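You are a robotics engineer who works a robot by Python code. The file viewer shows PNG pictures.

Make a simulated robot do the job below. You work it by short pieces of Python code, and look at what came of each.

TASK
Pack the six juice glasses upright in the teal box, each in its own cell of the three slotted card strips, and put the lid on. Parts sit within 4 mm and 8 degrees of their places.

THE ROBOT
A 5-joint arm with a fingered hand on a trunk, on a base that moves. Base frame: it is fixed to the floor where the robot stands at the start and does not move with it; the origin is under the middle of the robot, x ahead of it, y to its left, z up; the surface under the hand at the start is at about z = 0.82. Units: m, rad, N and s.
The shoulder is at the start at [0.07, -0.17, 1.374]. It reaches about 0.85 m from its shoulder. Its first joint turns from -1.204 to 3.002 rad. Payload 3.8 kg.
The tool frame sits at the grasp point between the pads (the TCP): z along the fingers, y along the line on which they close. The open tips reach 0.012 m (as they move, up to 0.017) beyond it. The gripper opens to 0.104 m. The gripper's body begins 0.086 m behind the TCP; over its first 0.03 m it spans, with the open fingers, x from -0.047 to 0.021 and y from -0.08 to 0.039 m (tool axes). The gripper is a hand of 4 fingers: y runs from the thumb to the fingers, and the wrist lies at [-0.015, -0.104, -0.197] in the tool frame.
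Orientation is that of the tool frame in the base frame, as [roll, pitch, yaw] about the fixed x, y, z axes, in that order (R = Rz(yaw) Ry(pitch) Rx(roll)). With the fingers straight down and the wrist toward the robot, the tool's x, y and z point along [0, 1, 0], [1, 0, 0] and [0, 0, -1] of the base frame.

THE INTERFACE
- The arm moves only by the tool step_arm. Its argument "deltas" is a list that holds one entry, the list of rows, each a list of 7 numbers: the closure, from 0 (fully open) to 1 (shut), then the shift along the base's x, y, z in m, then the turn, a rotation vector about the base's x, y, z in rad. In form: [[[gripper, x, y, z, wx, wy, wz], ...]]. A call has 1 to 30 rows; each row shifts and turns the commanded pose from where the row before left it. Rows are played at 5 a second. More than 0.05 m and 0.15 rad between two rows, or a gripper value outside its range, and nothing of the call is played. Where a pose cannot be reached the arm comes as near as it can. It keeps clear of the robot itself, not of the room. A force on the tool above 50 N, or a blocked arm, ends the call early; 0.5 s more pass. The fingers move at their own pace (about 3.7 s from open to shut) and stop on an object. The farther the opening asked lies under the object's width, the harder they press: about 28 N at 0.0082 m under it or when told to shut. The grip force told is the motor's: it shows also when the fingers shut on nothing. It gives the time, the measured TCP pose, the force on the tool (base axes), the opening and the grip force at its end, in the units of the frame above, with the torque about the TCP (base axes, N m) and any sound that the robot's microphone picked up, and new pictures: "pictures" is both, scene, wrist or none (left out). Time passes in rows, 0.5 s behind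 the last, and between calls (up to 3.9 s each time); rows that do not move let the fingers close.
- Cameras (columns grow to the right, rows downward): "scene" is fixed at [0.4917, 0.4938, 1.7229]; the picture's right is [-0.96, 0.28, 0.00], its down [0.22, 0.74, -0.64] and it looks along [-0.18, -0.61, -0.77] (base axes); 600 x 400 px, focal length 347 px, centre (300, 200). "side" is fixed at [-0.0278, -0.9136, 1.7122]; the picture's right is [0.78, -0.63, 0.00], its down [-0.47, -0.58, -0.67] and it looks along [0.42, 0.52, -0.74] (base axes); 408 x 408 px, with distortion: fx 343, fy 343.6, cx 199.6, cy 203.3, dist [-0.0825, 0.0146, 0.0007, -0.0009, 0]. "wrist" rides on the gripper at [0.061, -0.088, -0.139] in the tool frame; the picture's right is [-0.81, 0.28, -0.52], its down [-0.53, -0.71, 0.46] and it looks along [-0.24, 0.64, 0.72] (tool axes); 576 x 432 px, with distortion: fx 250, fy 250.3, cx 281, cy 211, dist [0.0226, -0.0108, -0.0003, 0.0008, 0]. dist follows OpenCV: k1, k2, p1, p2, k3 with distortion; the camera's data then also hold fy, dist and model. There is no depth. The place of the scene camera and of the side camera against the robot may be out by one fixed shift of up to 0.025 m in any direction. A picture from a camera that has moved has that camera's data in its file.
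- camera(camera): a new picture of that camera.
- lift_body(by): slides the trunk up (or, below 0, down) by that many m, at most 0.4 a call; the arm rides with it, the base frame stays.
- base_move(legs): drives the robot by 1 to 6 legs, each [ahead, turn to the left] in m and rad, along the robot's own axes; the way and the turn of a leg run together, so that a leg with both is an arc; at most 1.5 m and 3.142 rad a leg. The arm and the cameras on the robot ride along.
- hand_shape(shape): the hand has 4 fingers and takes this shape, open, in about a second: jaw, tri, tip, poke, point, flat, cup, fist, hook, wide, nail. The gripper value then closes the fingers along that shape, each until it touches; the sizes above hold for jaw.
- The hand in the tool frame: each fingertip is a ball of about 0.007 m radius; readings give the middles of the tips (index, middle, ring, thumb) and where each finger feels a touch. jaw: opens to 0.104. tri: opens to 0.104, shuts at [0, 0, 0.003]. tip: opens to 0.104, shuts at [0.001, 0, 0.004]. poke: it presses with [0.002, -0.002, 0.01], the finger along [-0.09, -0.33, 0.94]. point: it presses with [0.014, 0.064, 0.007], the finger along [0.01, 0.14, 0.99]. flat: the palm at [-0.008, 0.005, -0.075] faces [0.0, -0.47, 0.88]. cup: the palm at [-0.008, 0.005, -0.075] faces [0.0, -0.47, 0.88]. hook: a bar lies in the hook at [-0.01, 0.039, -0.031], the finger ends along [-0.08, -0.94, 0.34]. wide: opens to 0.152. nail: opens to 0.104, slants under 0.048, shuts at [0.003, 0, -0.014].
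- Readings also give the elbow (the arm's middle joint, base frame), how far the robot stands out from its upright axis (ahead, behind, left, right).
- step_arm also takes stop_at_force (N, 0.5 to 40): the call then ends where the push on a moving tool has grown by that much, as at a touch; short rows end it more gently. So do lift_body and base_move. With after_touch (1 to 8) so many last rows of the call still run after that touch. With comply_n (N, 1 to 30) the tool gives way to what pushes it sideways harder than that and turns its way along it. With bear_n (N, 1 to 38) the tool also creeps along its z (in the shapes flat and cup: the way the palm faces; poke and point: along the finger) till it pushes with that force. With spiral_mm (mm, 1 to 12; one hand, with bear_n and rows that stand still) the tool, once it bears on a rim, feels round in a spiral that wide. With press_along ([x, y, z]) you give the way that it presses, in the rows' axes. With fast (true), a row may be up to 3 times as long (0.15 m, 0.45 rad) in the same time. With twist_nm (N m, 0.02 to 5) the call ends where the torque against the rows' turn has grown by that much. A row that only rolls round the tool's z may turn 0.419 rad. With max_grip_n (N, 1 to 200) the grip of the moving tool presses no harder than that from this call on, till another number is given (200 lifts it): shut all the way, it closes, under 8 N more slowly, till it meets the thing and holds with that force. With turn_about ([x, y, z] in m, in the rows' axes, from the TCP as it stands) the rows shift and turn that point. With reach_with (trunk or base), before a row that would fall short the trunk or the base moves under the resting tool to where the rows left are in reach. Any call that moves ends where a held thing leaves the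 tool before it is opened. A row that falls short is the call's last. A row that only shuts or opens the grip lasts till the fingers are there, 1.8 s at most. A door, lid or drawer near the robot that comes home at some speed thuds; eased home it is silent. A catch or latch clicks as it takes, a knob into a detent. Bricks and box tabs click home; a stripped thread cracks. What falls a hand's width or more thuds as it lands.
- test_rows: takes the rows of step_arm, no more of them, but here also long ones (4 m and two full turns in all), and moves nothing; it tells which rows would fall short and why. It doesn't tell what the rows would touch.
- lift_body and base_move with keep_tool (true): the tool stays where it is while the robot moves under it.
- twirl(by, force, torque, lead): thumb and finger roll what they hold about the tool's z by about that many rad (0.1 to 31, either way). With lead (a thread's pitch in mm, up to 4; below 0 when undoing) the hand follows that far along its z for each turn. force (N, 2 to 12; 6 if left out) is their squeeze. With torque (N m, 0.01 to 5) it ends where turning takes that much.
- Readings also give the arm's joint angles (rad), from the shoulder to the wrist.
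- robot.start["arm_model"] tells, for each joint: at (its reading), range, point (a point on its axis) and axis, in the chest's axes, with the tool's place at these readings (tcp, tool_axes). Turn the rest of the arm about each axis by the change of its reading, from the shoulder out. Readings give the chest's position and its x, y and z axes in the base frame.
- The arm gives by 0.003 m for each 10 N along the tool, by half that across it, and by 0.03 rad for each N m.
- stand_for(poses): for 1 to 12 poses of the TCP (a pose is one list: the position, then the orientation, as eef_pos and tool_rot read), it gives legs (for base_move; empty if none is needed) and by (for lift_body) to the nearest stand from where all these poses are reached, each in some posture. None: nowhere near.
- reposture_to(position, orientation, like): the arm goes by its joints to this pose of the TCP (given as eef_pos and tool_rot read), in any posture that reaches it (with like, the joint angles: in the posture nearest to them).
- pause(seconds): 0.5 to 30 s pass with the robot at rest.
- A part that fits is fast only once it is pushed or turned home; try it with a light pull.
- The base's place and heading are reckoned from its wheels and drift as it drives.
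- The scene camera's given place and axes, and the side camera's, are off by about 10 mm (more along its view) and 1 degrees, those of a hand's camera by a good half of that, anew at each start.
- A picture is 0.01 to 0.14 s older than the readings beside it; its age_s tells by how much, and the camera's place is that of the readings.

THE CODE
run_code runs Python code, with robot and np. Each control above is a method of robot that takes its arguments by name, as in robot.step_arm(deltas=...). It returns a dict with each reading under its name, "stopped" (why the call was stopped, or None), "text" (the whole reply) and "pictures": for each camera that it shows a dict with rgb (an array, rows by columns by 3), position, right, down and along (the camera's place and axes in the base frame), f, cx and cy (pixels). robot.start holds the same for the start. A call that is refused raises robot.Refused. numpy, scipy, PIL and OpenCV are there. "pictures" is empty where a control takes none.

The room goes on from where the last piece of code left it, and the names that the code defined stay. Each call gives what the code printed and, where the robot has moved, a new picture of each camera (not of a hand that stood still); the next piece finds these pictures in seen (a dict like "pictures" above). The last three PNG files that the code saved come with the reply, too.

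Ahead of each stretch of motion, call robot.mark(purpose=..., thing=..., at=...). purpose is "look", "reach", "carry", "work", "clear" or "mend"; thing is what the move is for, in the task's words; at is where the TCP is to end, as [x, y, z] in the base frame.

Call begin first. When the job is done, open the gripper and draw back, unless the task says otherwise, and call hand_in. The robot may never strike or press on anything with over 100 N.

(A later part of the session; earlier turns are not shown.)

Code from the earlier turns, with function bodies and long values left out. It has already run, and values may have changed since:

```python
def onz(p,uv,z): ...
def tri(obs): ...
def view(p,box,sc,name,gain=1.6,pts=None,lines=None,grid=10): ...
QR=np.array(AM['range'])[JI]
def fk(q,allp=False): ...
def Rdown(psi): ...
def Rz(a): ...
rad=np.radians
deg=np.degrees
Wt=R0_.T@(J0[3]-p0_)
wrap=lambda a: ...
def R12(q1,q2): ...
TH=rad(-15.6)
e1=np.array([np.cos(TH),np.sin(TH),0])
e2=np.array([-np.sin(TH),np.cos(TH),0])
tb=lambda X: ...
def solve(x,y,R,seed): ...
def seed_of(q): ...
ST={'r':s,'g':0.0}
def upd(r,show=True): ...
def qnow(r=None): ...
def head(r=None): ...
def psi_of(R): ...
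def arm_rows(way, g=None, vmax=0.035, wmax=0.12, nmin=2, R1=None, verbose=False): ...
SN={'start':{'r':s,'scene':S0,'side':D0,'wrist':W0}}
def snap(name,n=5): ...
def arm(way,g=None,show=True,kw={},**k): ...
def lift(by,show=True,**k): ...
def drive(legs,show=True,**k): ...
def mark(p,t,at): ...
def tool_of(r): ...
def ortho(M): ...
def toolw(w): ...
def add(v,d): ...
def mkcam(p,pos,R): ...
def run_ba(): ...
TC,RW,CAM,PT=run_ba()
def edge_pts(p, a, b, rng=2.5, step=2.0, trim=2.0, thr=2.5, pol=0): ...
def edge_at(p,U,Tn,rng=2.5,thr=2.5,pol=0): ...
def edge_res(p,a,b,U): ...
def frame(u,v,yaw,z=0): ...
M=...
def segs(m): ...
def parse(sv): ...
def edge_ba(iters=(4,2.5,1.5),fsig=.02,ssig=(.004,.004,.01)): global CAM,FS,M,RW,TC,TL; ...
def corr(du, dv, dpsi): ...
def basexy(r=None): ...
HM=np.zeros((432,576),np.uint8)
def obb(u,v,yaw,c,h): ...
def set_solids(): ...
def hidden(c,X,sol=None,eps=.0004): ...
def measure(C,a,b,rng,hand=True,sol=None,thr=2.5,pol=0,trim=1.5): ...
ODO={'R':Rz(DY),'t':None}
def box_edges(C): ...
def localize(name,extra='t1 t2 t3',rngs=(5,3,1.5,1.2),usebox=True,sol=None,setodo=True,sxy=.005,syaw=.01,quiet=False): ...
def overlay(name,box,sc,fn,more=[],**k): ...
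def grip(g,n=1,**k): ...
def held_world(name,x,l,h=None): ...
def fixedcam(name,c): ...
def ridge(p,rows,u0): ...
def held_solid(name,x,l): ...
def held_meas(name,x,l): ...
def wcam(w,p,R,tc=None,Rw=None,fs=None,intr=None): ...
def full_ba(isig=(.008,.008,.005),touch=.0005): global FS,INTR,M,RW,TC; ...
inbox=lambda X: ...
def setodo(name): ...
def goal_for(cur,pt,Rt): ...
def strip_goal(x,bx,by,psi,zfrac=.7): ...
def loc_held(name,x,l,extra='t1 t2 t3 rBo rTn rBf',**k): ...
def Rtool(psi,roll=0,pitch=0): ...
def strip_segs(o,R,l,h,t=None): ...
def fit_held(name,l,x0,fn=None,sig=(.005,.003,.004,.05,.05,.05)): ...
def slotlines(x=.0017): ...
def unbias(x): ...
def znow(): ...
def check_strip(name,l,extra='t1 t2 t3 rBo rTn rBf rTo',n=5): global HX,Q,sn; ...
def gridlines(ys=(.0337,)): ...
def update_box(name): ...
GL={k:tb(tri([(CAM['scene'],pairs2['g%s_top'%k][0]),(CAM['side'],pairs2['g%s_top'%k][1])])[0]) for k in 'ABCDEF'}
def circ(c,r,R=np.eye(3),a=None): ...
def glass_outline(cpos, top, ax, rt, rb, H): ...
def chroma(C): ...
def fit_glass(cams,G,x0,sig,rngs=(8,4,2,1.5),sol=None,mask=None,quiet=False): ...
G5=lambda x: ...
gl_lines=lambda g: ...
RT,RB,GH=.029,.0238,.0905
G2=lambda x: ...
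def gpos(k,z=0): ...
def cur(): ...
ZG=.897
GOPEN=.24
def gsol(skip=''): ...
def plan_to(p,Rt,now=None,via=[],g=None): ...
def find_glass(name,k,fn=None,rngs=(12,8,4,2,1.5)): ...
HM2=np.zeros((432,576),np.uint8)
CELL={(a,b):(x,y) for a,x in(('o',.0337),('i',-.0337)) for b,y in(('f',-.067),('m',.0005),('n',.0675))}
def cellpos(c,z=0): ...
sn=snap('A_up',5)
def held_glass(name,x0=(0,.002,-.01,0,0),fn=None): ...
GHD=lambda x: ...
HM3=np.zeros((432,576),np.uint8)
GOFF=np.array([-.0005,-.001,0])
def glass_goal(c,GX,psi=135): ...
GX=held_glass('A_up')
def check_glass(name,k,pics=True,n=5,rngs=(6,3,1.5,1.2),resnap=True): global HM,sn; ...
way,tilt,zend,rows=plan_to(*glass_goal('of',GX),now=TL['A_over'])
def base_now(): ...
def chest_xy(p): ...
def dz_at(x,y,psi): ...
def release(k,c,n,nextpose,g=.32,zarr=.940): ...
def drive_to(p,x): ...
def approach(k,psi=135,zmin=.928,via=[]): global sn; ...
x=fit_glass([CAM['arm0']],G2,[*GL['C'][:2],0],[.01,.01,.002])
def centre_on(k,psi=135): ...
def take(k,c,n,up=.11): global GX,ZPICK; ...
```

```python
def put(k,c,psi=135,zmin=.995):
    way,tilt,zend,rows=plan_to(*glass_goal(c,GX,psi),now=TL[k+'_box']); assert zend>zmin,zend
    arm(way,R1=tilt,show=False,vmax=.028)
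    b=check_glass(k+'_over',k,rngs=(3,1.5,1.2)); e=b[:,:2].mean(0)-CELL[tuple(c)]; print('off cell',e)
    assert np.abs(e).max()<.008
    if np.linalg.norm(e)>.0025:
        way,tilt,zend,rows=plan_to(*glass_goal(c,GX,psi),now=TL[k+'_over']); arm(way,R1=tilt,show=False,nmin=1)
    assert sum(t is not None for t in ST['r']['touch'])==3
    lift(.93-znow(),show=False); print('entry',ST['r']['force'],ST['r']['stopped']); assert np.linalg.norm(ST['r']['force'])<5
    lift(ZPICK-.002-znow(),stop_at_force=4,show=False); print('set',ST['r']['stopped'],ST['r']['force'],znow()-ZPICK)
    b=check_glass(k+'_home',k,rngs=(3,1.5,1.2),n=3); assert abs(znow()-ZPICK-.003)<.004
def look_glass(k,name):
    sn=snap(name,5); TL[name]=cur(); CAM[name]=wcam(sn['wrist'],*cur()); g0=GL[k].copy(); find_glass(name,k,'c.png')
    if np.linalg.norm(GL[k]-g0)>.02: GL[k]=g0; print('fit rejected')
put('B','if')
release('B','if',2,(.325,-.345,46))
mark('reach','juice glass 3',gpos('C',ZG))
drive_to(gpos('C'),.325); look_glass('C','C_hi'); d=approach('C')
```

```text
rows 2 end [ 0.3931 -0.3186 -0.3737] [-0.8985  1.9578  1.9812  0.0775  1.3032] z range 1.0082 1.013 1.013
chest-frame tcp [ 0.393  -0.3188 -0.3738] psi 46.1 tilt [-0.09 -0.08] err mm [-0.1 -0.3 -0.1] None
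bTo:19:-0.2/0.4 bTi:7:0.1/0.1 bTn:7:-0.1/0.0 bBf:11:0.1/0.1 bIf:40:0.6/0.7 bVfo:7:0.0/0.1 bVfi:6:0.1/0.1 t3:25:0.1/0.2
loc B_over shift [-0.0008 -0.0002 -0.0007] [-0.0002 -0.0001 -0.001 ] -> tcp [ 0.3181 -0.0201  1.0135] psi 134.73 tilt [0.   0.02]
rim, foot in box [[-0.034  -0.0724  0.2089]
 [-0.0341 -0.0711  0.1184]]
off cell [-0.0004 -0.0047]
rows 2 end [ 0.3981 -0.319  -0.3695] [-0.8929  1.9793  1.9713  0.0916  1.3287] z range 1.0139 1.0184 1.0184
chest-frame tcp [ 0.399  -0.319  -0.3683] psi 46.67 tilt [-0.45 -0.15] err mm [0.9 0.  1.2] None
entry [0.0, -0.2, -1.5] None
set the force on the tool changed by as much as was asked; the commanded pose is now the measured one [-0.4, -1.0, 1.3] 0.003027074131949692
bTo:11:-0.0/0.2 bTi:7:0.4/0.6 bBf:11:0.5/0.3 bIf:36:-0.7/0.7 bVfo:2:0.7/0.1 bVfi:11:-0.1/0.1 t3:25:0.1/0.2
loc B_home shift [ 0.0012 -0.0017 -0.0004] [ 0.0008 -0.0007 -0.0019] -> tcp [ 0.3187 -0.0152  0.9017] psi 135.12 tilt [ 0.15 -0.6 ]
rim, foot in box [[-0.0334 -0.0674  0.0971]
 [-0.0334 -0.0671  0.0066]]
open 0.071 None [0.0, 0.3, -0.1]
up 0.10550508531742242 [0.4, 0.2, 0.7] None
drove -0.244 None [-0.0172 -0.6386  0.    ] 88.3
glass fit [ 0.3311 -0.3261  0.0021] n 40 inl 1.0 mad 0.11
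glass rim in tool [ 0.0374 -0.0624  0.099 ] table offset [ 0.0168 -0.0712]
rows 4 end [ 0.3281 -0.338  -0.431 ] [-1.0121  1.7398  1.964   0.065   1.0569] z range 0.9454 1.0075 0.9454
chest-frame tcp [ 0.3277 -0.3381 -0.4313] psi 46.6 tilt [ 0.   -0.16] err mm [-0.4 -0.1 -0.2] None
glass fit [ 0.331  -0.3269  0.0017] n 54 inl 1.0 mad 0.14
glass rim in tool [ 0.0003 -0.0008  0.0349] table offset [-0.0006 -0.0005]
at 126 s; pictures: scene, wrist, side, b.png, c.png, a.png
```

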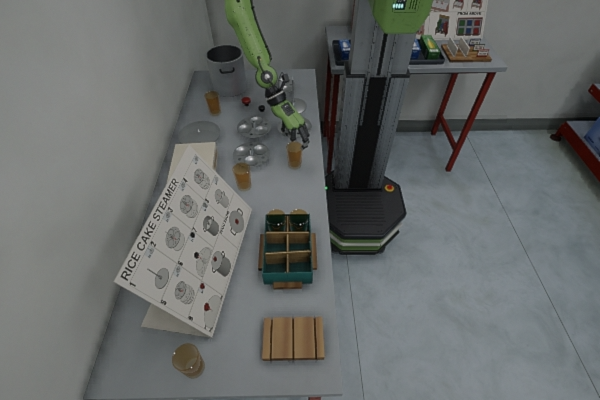

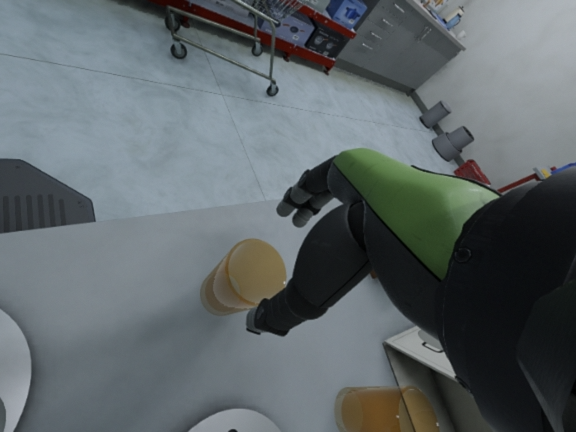

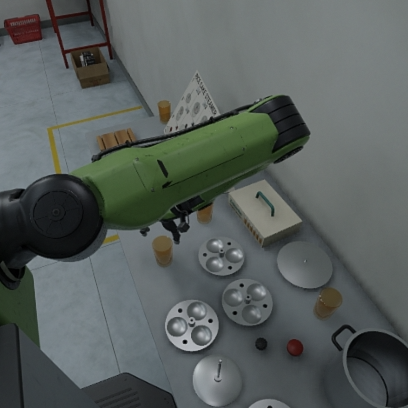

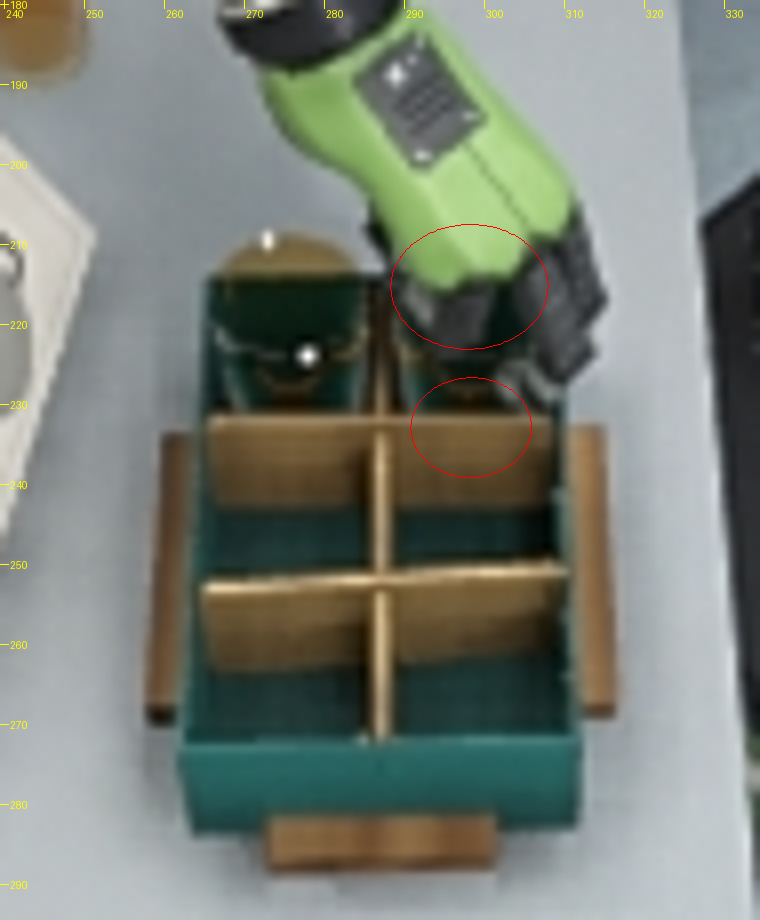

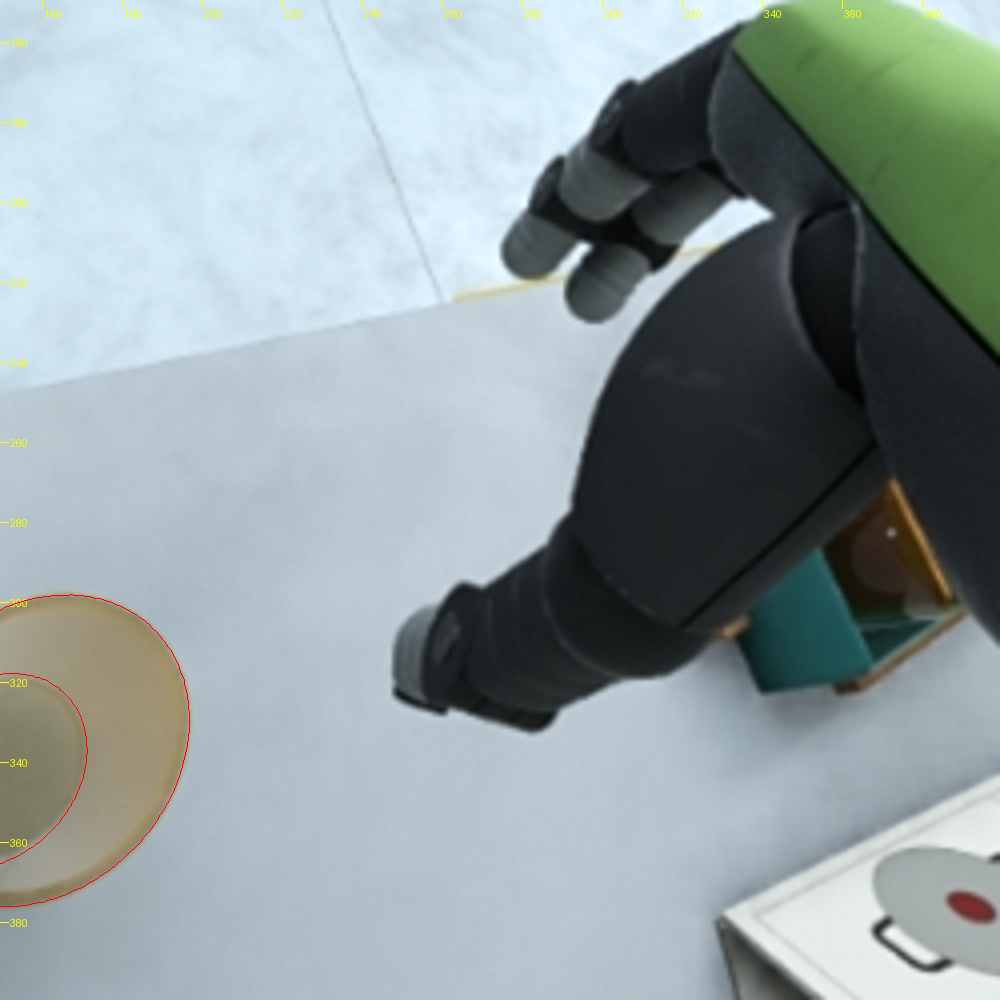

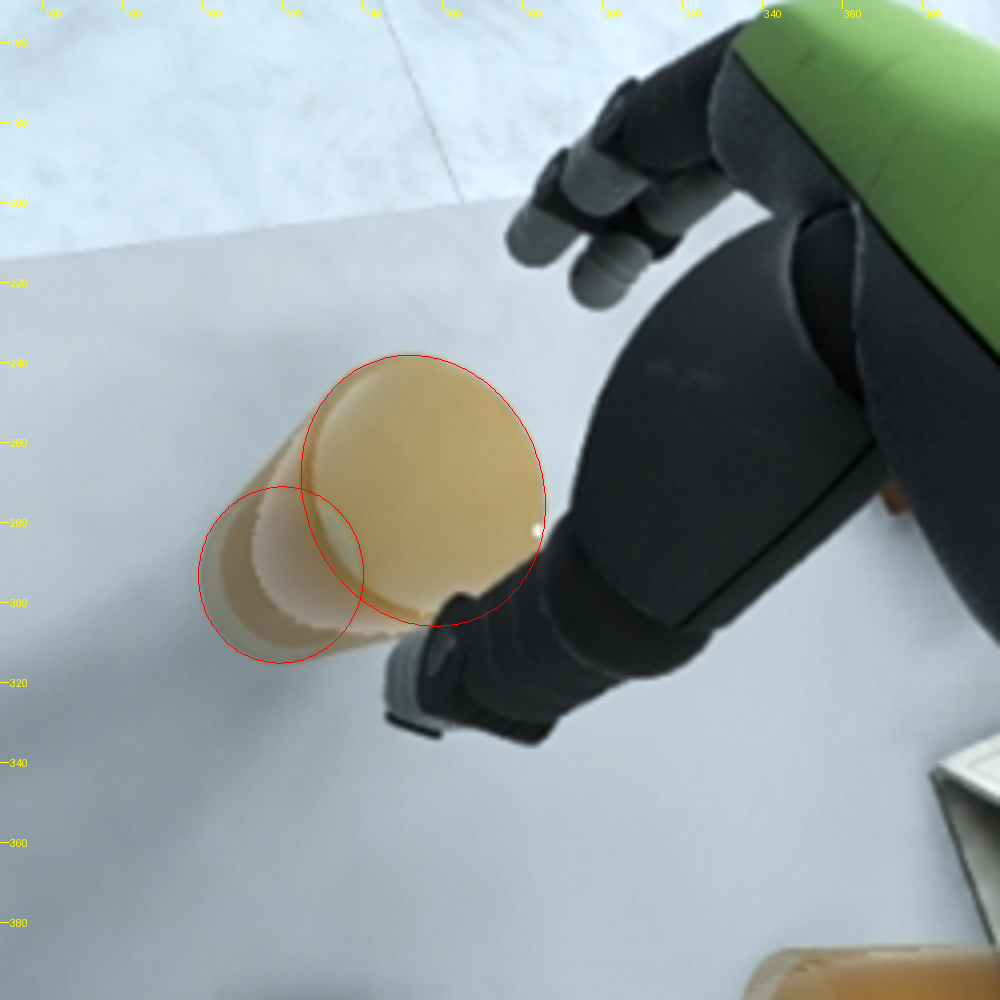

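```python
centre_on('C'); take('C','om',3,up=.122)
drive_to(cellpos('om'),.342)
b=check_glass('C_box','C',rngs=(8,5,3,1.5,1.2))
put('C','om')
```

```text
down [1.0, 0.6, -0.5] None
grip 0.0474 11.8 [[0.0076, 0.0243, 0.0045], [-0.0076, 0.0254, 0.0025], None, [0.0001, -0.0284, 0.003]] [0.3, 0.6, -0.4] 0.8984661419717185
None 0.047 [[0.0076, 0.0247, 0.0046], [-0.0076, 0.0255, 0.0034], None, [0.0001, -0.0288, 0.0034]]
glass fit [ 0.0015 -0.0022 -0.0116 -0.0261  0.0249] n 33 inl 0.97 mad 0.11
drove 0.359 None [-0.0022 -0.3009  0.    ] 87.9
bTo:37:-0.0/0.2 bTi:3:0.2/0.0 bBf:10:0.1/0.1 bIf:40:-0.2/0.4 bVfo:5:0.1/0.1 bVfi:5:0.0/0.1 t3:27:0.1/0.1
loc C_box shift [-0.0049  0.0034 -0.0001] [ 0.0004 -0.0005  0.0075] -> tcp [0.3412 0.0188 1.0196] psi 134.91 tilt [ 0.1  -0.32]
rim, foot in box [[-0.0121 -0.0344  0.2151]
 [-0.0118 -0.0316  0.1247]]
rows 3 end [ 0.363  -0.3826 -0.4178] [-0.9892  1.8217  1.7821  0.2567  1.1466] z range 1.0218 1.0355 1.0355
chest-frame tcp [ 0.3624 -0.3823 -0.4181] psi 46.62 tilt [-0.96 -0.06] err mm [-0.6  0.3 -0.3] None
bTo:26:-0.0/0.2 bTi:14:1.3/0.2 bTf:39:0.1/0.4 t1:9:0.1/0.2 t3:29:0.1/0.1
loc C_over shift [0.0002 0.001  0.0001] [-0.0004 -0.0004 -0.0005] -> tcp [0.3866 0.0512 1.0351] psi 134.91 tilt [-0.   -0.99]
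rim, foot in box [[ 0.0335 -0.0019  0.2306]
 [ 0.0336 -0.0002  0.1401]]
off cell [-0.0001 -0.0016]
entry [-0.8, 0.2, -1.5] None
set the force on the tool changed by as much as was asked; the commanded pose is now the measured one [-0.6, -0.9, -0.2] 0.0043007627610544
bTo:17:-0.1/0.3 bTi:20:0.8/0.3 bTf:27:0.0/0.3 t1:15:0.1/0.0 t3:20:0.1/0.1
loc C_home shift [ 0.0015 -0.0002  0.0005] [-0.0009 -0.0009 -0.0022] -> tcp [0.3871 0.0516 0.9027] psi 134.78 tilt [ 0.12 -0.93]
rim, foot in box [[ 0.034  -0.0016  0.0982]
 [ 0.0343  0.0001  0.0077]]
at 137 s; pictures: scene, wrist, side, c.png, a.png, b.png
```

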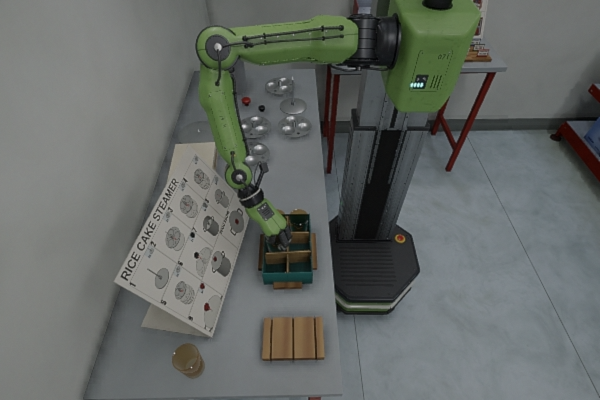

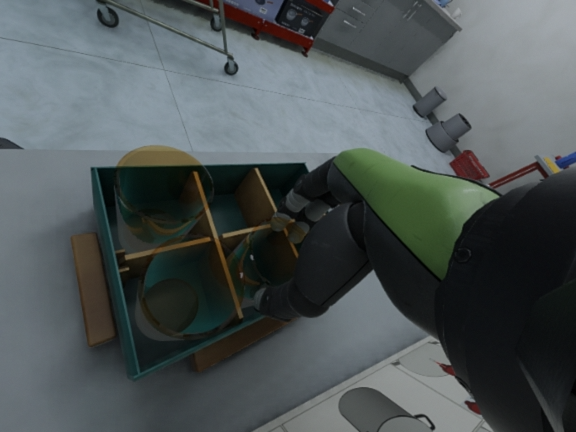

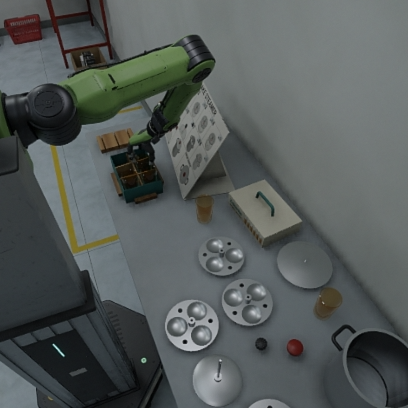

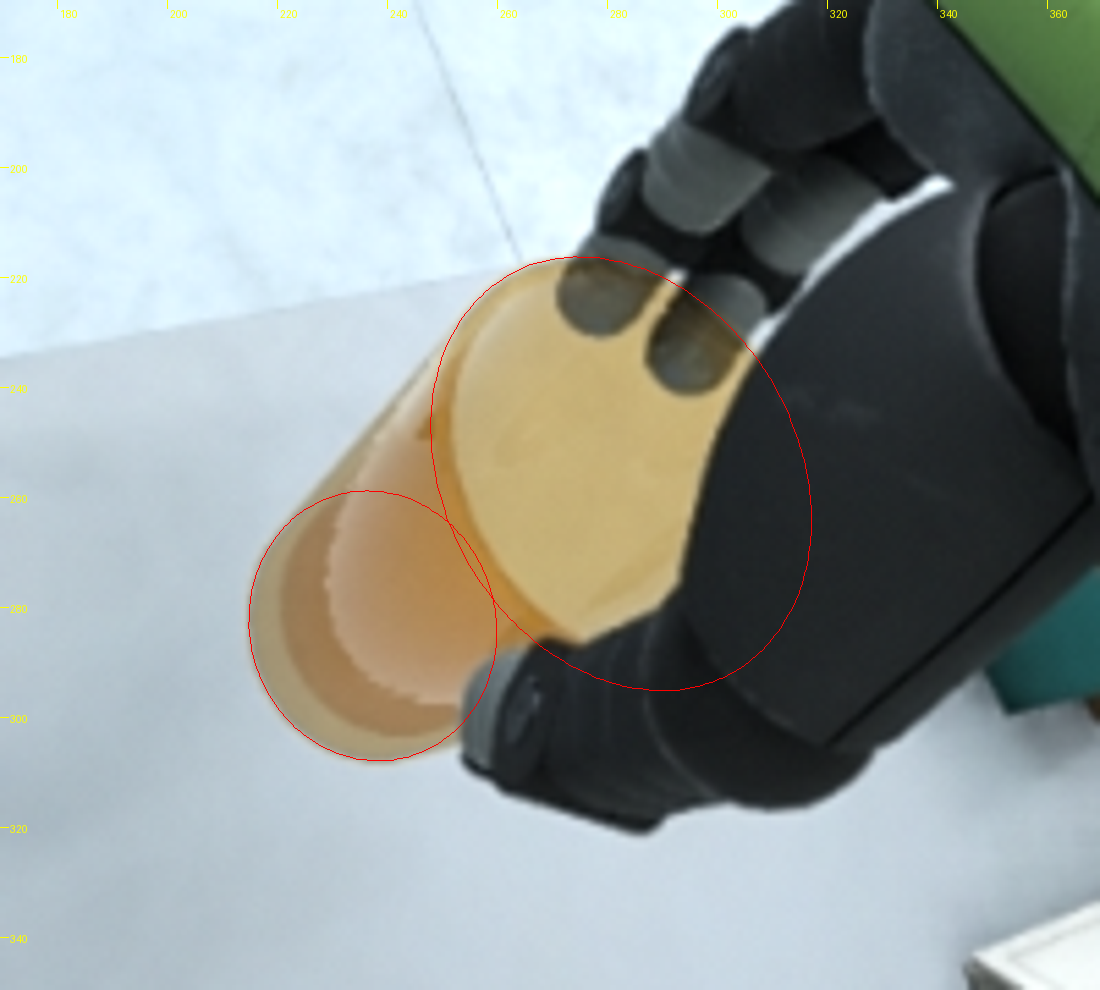

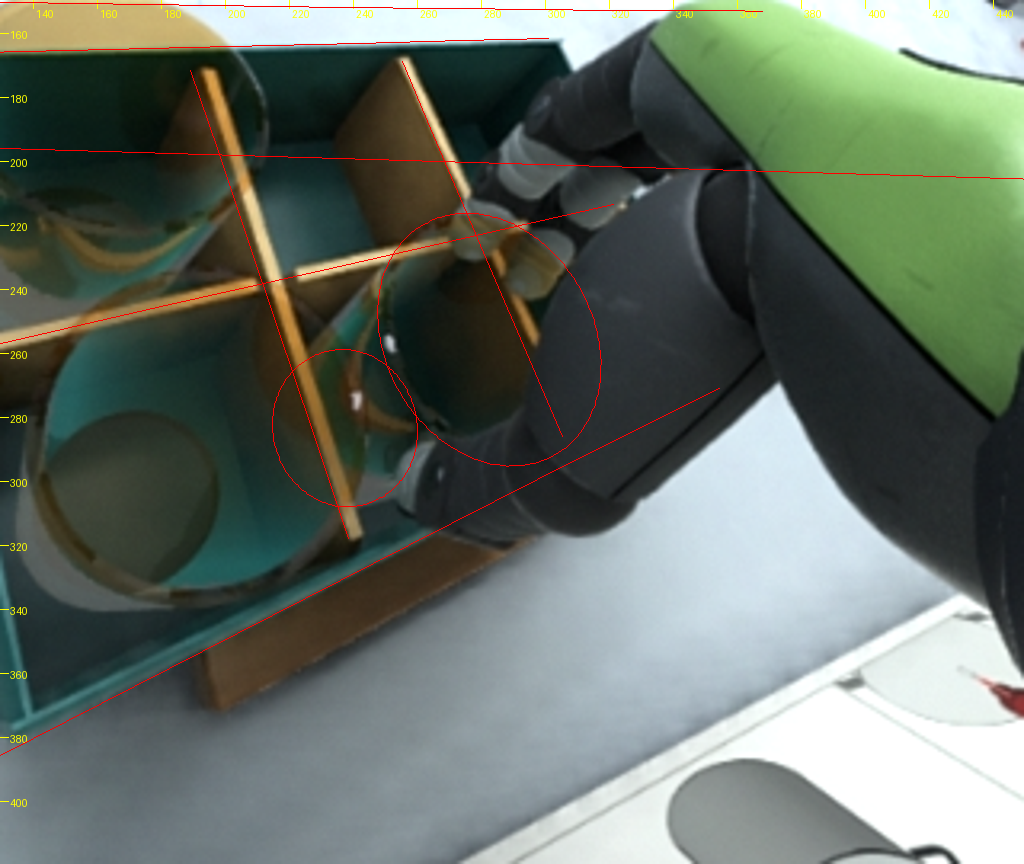

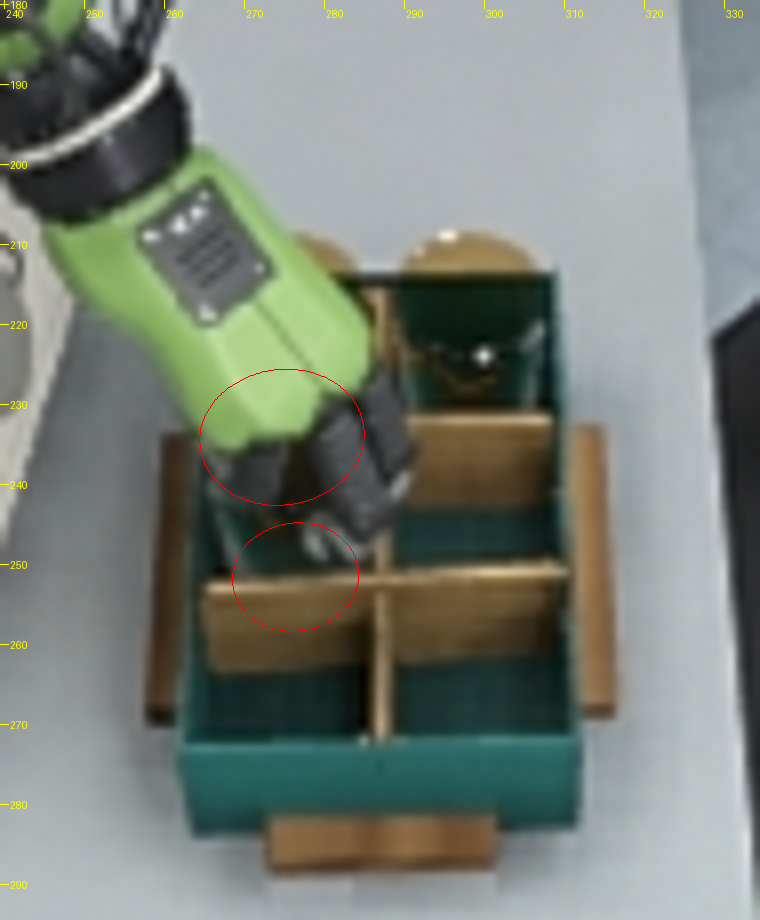

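```python
T2=lambda a,b:tri([(CAM['scene'],a),(CAM['side'],b)])
SG=[T2(a,b) for a,b in(((251.5,209),(183,198.7)),((212.5,336.5),(163,130)),((114,281),(197,72)),((189.5,145),(229.5,131)))]
for X,e in SG: print(tb(X),e)
SG=np.array([x[0] for x in SG])
view(SN['C_home']['scene'],(195,35,275,125),10,'a.png'); view(SN['C_home']['side'],(295,270,408,408),7,'b.png')
print('handle',[tb(T2(a,b)[0]) for a,b in(((221,70),(346,326)),((232,70),(332.5,338)))])
uu,vv=np.meshgrid(np.linspace(0,1,45),np.linspace(0,1,35)); uu=uu.reshape(-1,1); vv=vv.reshape(-1,1)
SIGN=(SG[0]*(1-uu)+SG[1]*uu)*(1-vv)+(SG[3]*(1-uu)+SG[2]*uu)*vv
from scipy.spatial import cKDTree
def spheres(p,R,q=None,b=None,h=0):
    L=[]; seg=lambda a,c,r,n=5:[(np.array(a)+(np.array(c)-a)*t,r) for t in np.linspace(0,1,n)]
    for x in(.012,-.009): L+=seg((x,.047,.003),(x,.058,-.03),.011)+seg((x,.058,-.03),(x,.04,-.075),.013)
    L+=seg((-.03,.04,-.075),(-.03,.035,-.035),.014)+seg((0,-.047,.003),(0,-.055,-.04),.012)+seg((0,-.055,-.04),(0,-.045,-.1),.018)+seg((-.012,.02,-.085),(-.015,-.07,-.15),.036)+[(np.array((.068,-.098,-.155)),.032),(Wt,.05)]
    L=[(p+R@a,r) for a,r in L]
    if q is not None:
        pc,Rc_,J=fk(q,True); o=p-Rz(h)@pc; L+=seg(o+Rz(h)@J[3],o+Rz(h)@J[2],.055,8)+[(o+Rz(h)@J[2],.075)]
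    return L
OBS={'sign':cKDTree(SIGN)}
def clearance(p,psi,bu,bv,hd,show=True):
    b=bu*e1+bv*e2; h=TH+rad(hd); c=Rz(-h)@(p-b); s_=dz_at(c[0],c[1],psi-hd)
    if s_ is None:
        if show: print(psi,bv,hd,c[:2],'unreachable')
        return None
    L=spheres(p,Rtool(psi),s_[1],b,h); P=np.array([l[0] for l in L]); r=np.array([l[1] for l in L])
    o={k:round(float((t.query(P)[0]-r).min()),3) for k,t in OBS.items()}; o['wall']=round(float((.815-P@e1-r).min()),3)
    if show: print(psi,bv,hd,c[:2],'dz %.3f'%s_[0],s_[1].round(2),o)
    return o
print('wall',tb(onz(CAM['scene'],[(195,70),(150,195),(85,399)],M['z0'])))
for psi in(110,135): clearance(gpos('D',.899),psi,-.012,-.57,88)
for psi in(75,90,105,120,135): clearance(gpos('F',.899),psi,.01,.03,88)
for bv,hd in((-.62,40),(-.62,25),(-.62,15),(-.55,20),(-.5,10),(-.4,0)):
    for ps in(-15,0,15): clearance(gpos('E',.899),hd+ps,-.014,bv,hd)
```

```text
[ 0.4761 -0.1162  0.8232] [array([-0.4, -0.1]), array([-0.3,  0.1])]
[0.5459 0.2986 0.8225] [array([-0.2, -0. ]), array([-0.1,  0.1])]
[0.6988 0.2691 1.0747] [array([1. , 0.3]), array([ 0.4, -0.3])]
[ 0.6255 -0.1423  1.0843] [array([-1.7, -0.7]), array([-1.3,  0.9])]
handle [array([ 0.6298, -0.7506,  0.9658]), array([ 0.5863, -0.7591,  0.9608])]
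wall [[ 0.8239 -1.0251  0.8161]
 [ 0.8337 -0.1923  0.8161]
 [ 0.8215  0.4324  0.8161]]
110 -0.57 88 [ 0.3631 -0.5095] dz 0.433 [-0.95  1.64  1.48  0.32  1.33] {'sign': 0.041, 'wall': 0.2}
135 -0.57 88 [ 0.3631 -0.5095] dz 0.402 [-1.    1.77  1.33  0.7   1.08] {'sign': 0.046, 'wall': 0.166}
75 0.03 88 [ 0.3587 -0.5577] dz 0.449 [-0.94  1.57  1.53 -0.1   1.75] {'sign': 0.026, 'wall': 0.182}
90 0.03 88 [ 0.3587 -0.5577] dz 0.442 [-0.93  1.57  1.44  0.16  1.54] {'sign': 0.021, 'wall': 0.165}
105 0.03 88 [ 0.3587 -0.5577] dz 0.426 [-0.94  1.62  1.34  0.41  1.38] {'sign': 0.017, 'wall': 0.139}
120 0.03 88 [ 0.3587 -0.5577] dz 0.403 [-0.96  1.69  1.24  0.66  1.23] {'sign': 0.004, 'wall': 0.115}
135 0.03 88 [ 0.3587 -0.5577] dz 0.377 [-1.    1.77  1.14  0.89  1.08] {'sign': -0.0, 'wall': 0.096}
25 -0.62 40 [ 0.5003 -0.4721] dz 0.372 [-1.05  2.16  1.64 -0.26  2.38] {'sign': 0.471, 'wall': 0.073}
40 -0.62 40 [ 0.5003 -0.4721] dz 0.344 [-0.92  2.07  1.6  -0.03  2.07] {'sign': 0.487, 'wall': 0.078}
55 -0.62 40 [ 0.5003 -0.4721] dz 0.321 [-0.86  2.03  1.51  0.23  1.83] {'sign': 0.477, 'wall': 0.081}
10 -0.62 25 [ 0.6055 -0.3265] unreachable
25 -0.62 25 [ 0.6055 -0.3265] unreachable
40 -0.62 25 [ 0.6055 -0.3265] unreachable
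0 -0.62 15 [ 0.653  -0.2164] unreachable
15 -0.62 15 [ 0.653  -0.2164] unreachable
30 -0.62 15 [ 0.653  -0.2164] unreachable
5 -0.55 20 [ 0.6077 -0.3383] unreachable
20 -0.55 20 [ 0.6077 -0.3383] unreachable
35 -0.55 20 [ 0.6077 -0.3383] dz 0.161 [-0.7   2.55  1.54  0.31  2.36] {'sign': 0.489, 'wall': 0.077}
-5 -0.5 10 [ 0.6485 -0.2769] dz 0.588 [ 0.68  0.16  0.43 -0.48  0.2 ] {'sign': 0.413, 'wall': 0.07}
10 -0.5 10 [ 0.6485 -0.2769] unreachable
25 -0.5 10 [ 0.6485 -0.2769] unreachable
-15 -0.4 0 [ 0.6868 -0.26  ] dz 0.096 [ 1.16  0.18  1.33 -1.85  0.12] {'sign': 0.397, 'wall': 0.07}
0 -0.4 0 [ 0.6868 -0.26  ] unreachable
15 -0.4 0 [ 0.6868 -0.26  ] unreachable
at 137 s; pictures: a.png, b.png
```

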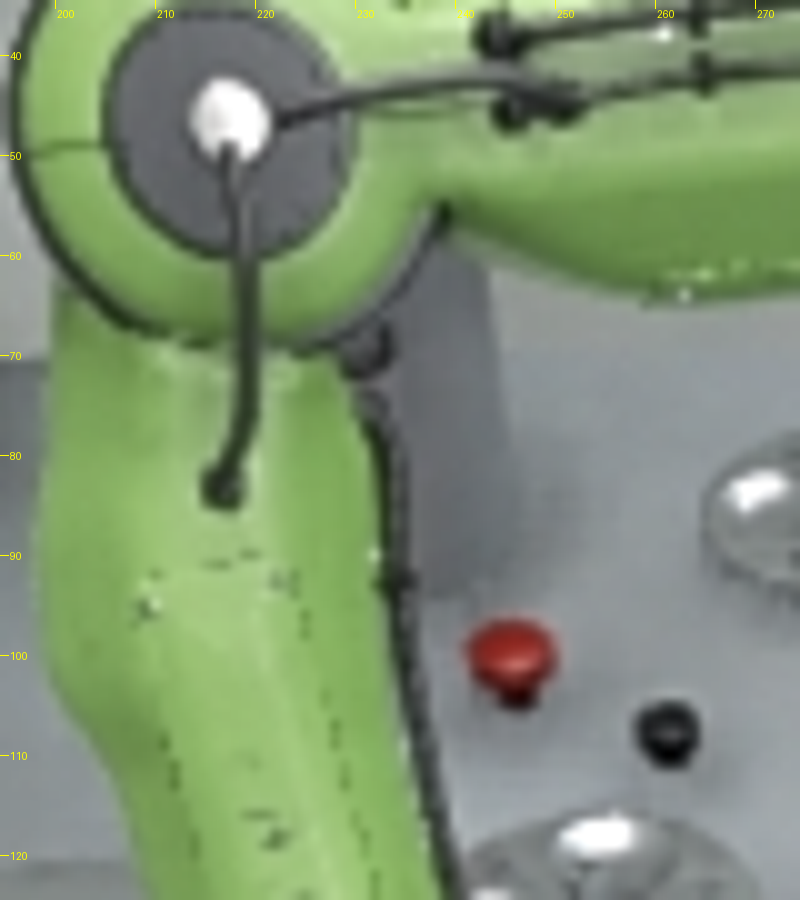

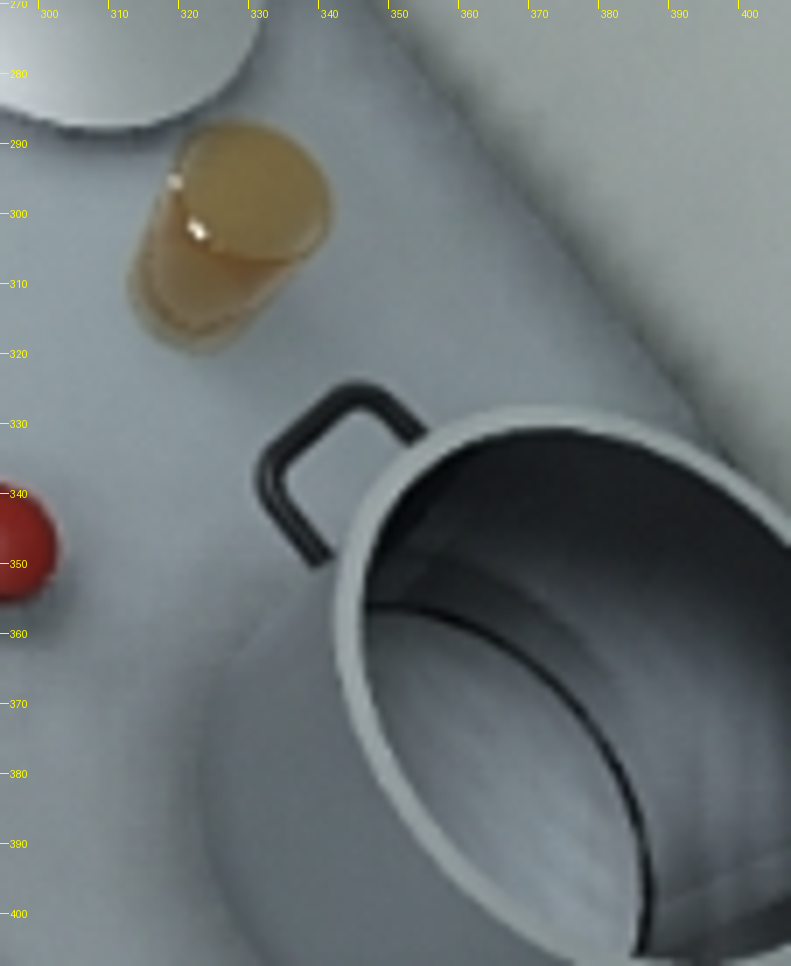

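```python
def drive_to(p,x,hd=89.5):
    b,h=base_now(); turn=wrap(TH+rad(hd)-h); d=(Rz(-h-turn)@(p-b))[0]-x; drive([(d/1.025,turn)],show=False); print('drove',round(d,3),ST['r']['stopped'],tb(base_now()[0]),deg(base_now()[1]-TH).round(1))
release('C','om',3,(.36,-.52,46),zarr=.95)
mark('reach','juice glass 4',gpos('D',ZG))
drive_to(gpos('D'),.36); look_glass('D','D_hi'); d=approach('D')
```

```text
open 0.0718 None [0.1, 1.1, -0.3]
up 0.05258309526722715 [0.7, 0.2, 0.0] None
drove -0.282 None [-0.0136 -0.5657  0.    ] 89.1
glass fit [ 0.51   -0.2181  0.0004] n 31 inl 0.77 mad 0.35
glass rim in tool [-0.0948 -0.0968  0.0485] table offset [0.1344 0.0001]
rows 6 end [ 0.3658 -0.5166 -0.3982] [-0.9947  1.7693  1.3108  0.7146  1.0994] z range 0.9532 0.9753 0.9753
chest-frame tcp [ 0.3645 -0.5157 -0.3987] psi 46.07 tilt [-0.29 -0.  ] err mm [-1.2  0.9 -0.5] None
glass fit [ 0.5093 -0.2208  0.0018] n 62 inl 1.0 mad 0.13
glass rim in tool [ 0.0017 -0.0026  0.0635] table offset [-0.0003 -0.0031]
at 144 s; pictures: scene, wrist, side, c.png, a.png
```

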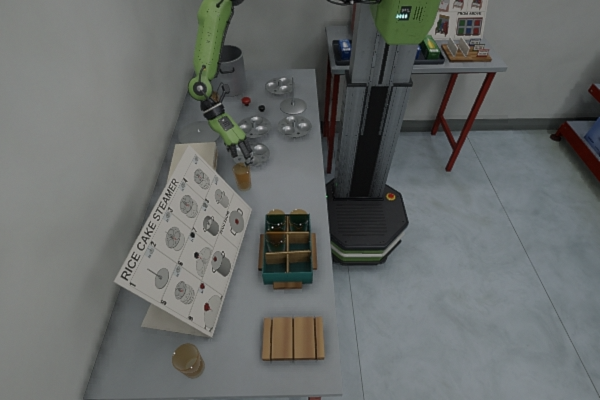

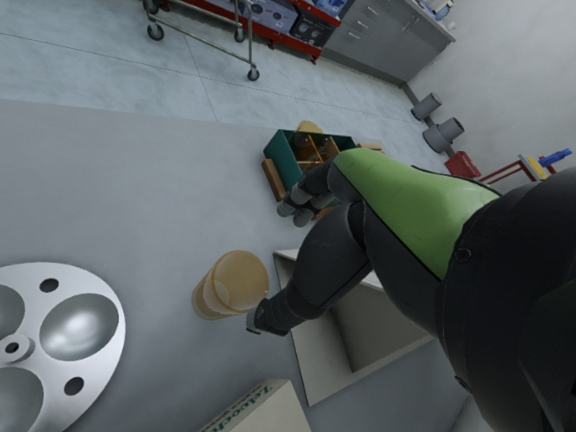

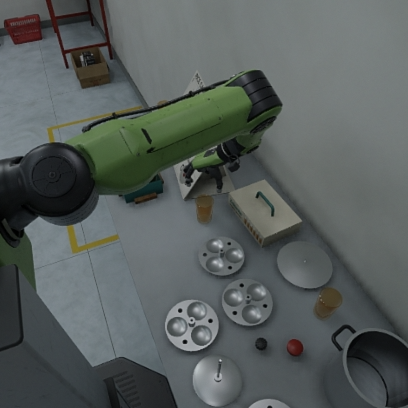

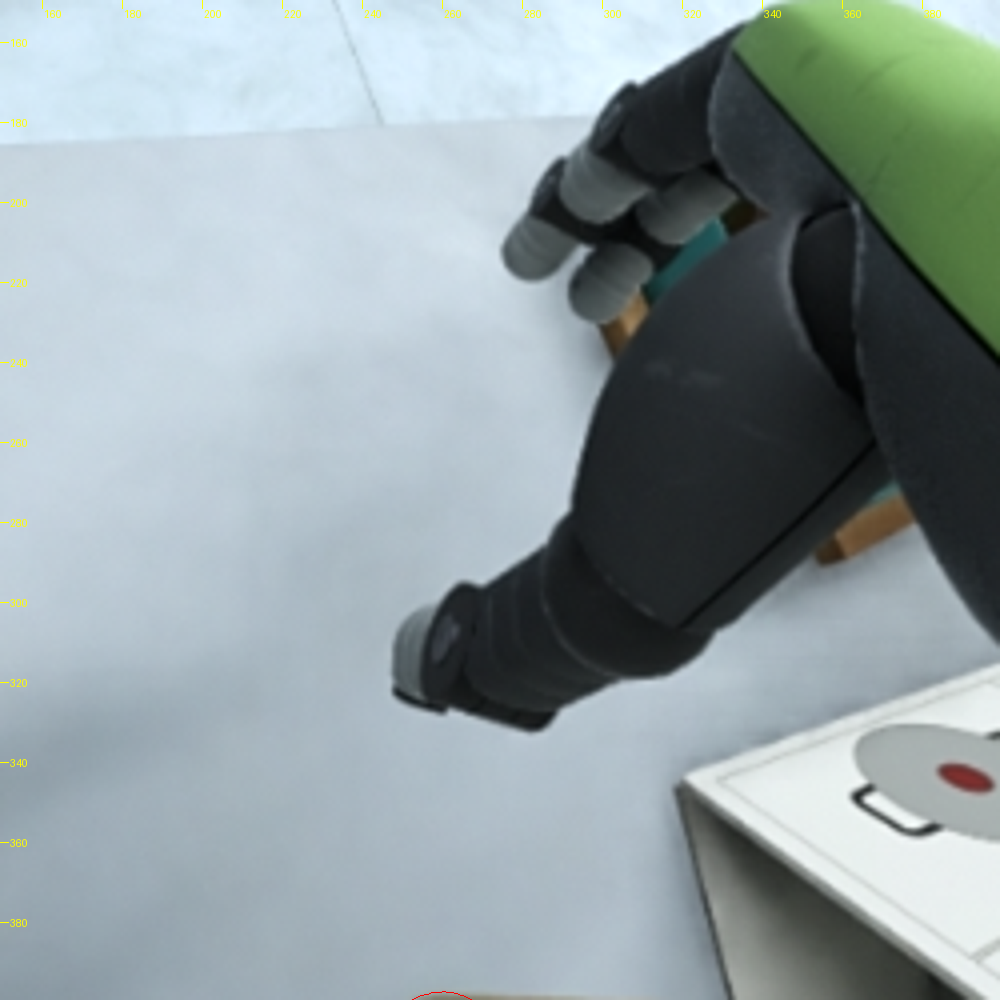

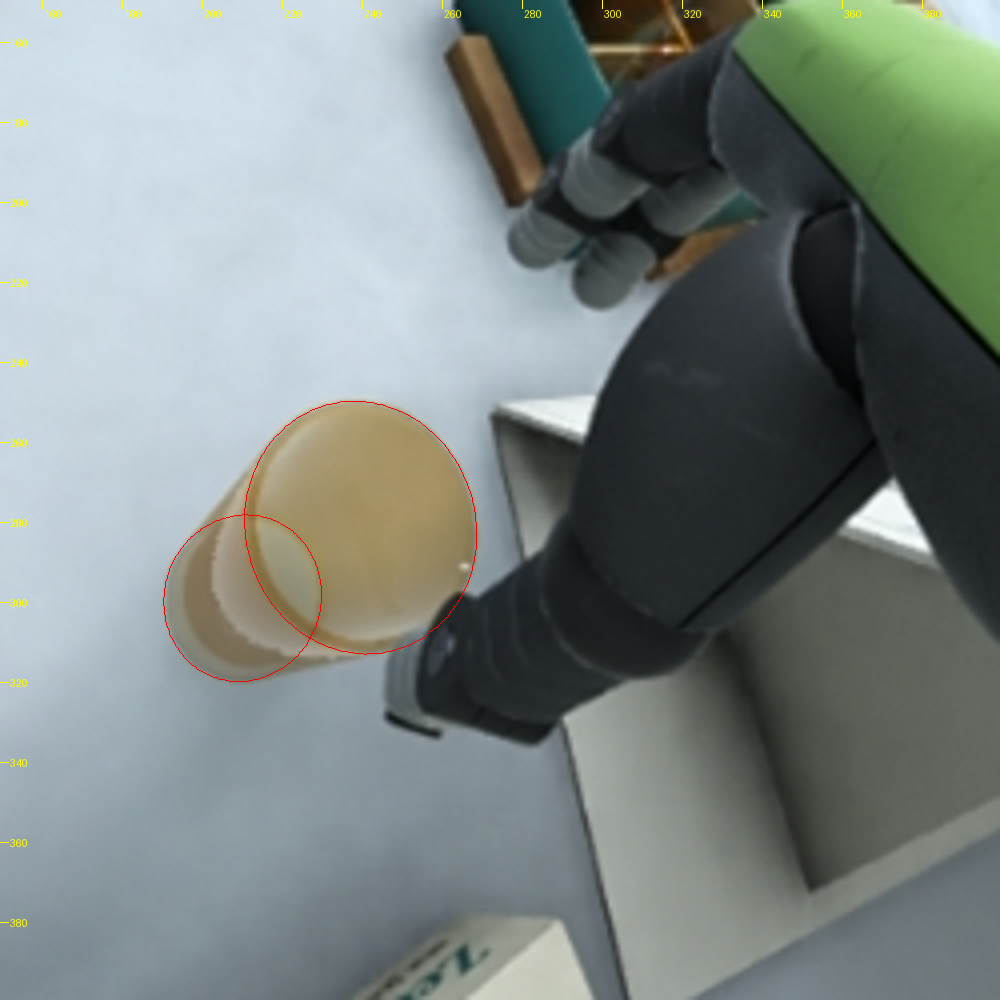

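```python
take('D','im',4,up=.115)
arm([(.385,-.33,45.7)],show=False,vmax=.03)
drive_to(cellpos('im'),.387)
b=check_glass('D_box','D',rngs=(8,5,3,1.5,1.2))
put('D','im')
```

```text
down [-0.2, -0.7, 0.2] None
grip 0.0473 12.0 [[0.009, 0.0261, 0.0039], [-0.0068, 0.0246, 0.0038], None, [-0.0005, -0.0283, 0.0025]] [0.0, 0.7, -0.9] 0.8985728121901493
None 0.0468 [[0.0075, 0.0255, 0.0042], [-0.0073, 0.0252, 0.0037], None, [-0.0002, -0.0277, 0.0024]]
glass fit [ 0.0037 -0.0023 -0.0115 -0.0175  0.0279] n 35 inl 1.0 mad 0.1
chest-frame tcp [ 0.3842 -0.3303 -0.3868] psi 45.85 tilt [ 0.13 -0.24] err mm [-0.8 -0.3 -0.8] None
drove 0.232 None [-0.0096 -0.3441  0.    ] 89.4
bTo:9:-0.0/0.2 bTi:14:0.1/0.2 bTn:6:0.2/0.0 bBf:8:0.2/0.2 bIf:38:-0.1/0.1 bVfi:4:-0.0/0.1 t3:25:0.1/0.1 rTn:3:-0.3/0.0
loc D_box shift [-0.0004 -0.0019  0.0003] [-0.     -0.0007  0.0056] -> tcp [0.3219 0.0296 1.0286] psi 135.49 tilt [0.29 0.34]
rim, foot in box [[-0.0328 -0.0252  0.224 ]
 [-0.033  -0.0218  0.1335]]
rows 2 end [ 0.4091 -0.3292 -0.3646] [-0.888   2.0048  1.9246  0.1343  1.3721] z range 1.0282 1.0506 1.0506
chest-frame tcp [ 0.4082 -0.3283 -0.3647] psi 45.43 tilt [-1.16 -0.2 ] err mm [-0.9  1.  -0.1] None
bTo:9:-0.2/0.3 bTi:18:0.2/0.2 bTn:8:0.2/0.1 bTf:30:-0.0/0.2 t2:15:-0.1/0.1 t3:24:0.1/0.1
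loc D_over shift [-0.0004  0.0018  0.0005] [-0.0009 -0.0001 -0.0012] -> tcp [0.3199 0.0576 1.0499] psi 135.01 tilt [ 0.17 -1.19]
rim, foot in box [[-0.0346  0.0031  0.2454]
 [-0.035   0.0042  0.155 ]]
off cell [-0.0011  0.0032]
rows 2 end [ 0.4051 -0.3294 -0.3684] [-0.8937  1.9899  1.9314  0.1231  1.3534] z range 1.0464 1.0499 1.0464
chest-frame tcp [ 0.4053 -0.3289 -0.3677] psi 45.31 tilt [-1.13 -0.16] err mm [0.2 0.4 0.7] None
entry [-0.7, 0.9, -1.0] None
set the force on the tool changed by as much as was asked; the commanded pose is now the measured one [-0.3, -0.5, 3.0] 0.0037931327814044735
bTo:4:-0.1/0.1 bTi:6:-0.2/0.4 bTn:15:-0.2/0.1 bTf:18:0.1/0.4 t3:28:-0.1/0.3
loc D_home shift [ 0.0006 -0.001  -0.0012] [-0.0003  0.0011 -0.0079] -> tcp [0.3223 0.054  0.9007] psi 134.57 tilt [ 0.06 -1.19]
rim, foot in box [[-0.0323 -0.0005  0.0962]
 [-0.0328  0.0006  0.0057]]
at 160 s; pictures: scene, wrist, side, c.png, a.png, b.png
```

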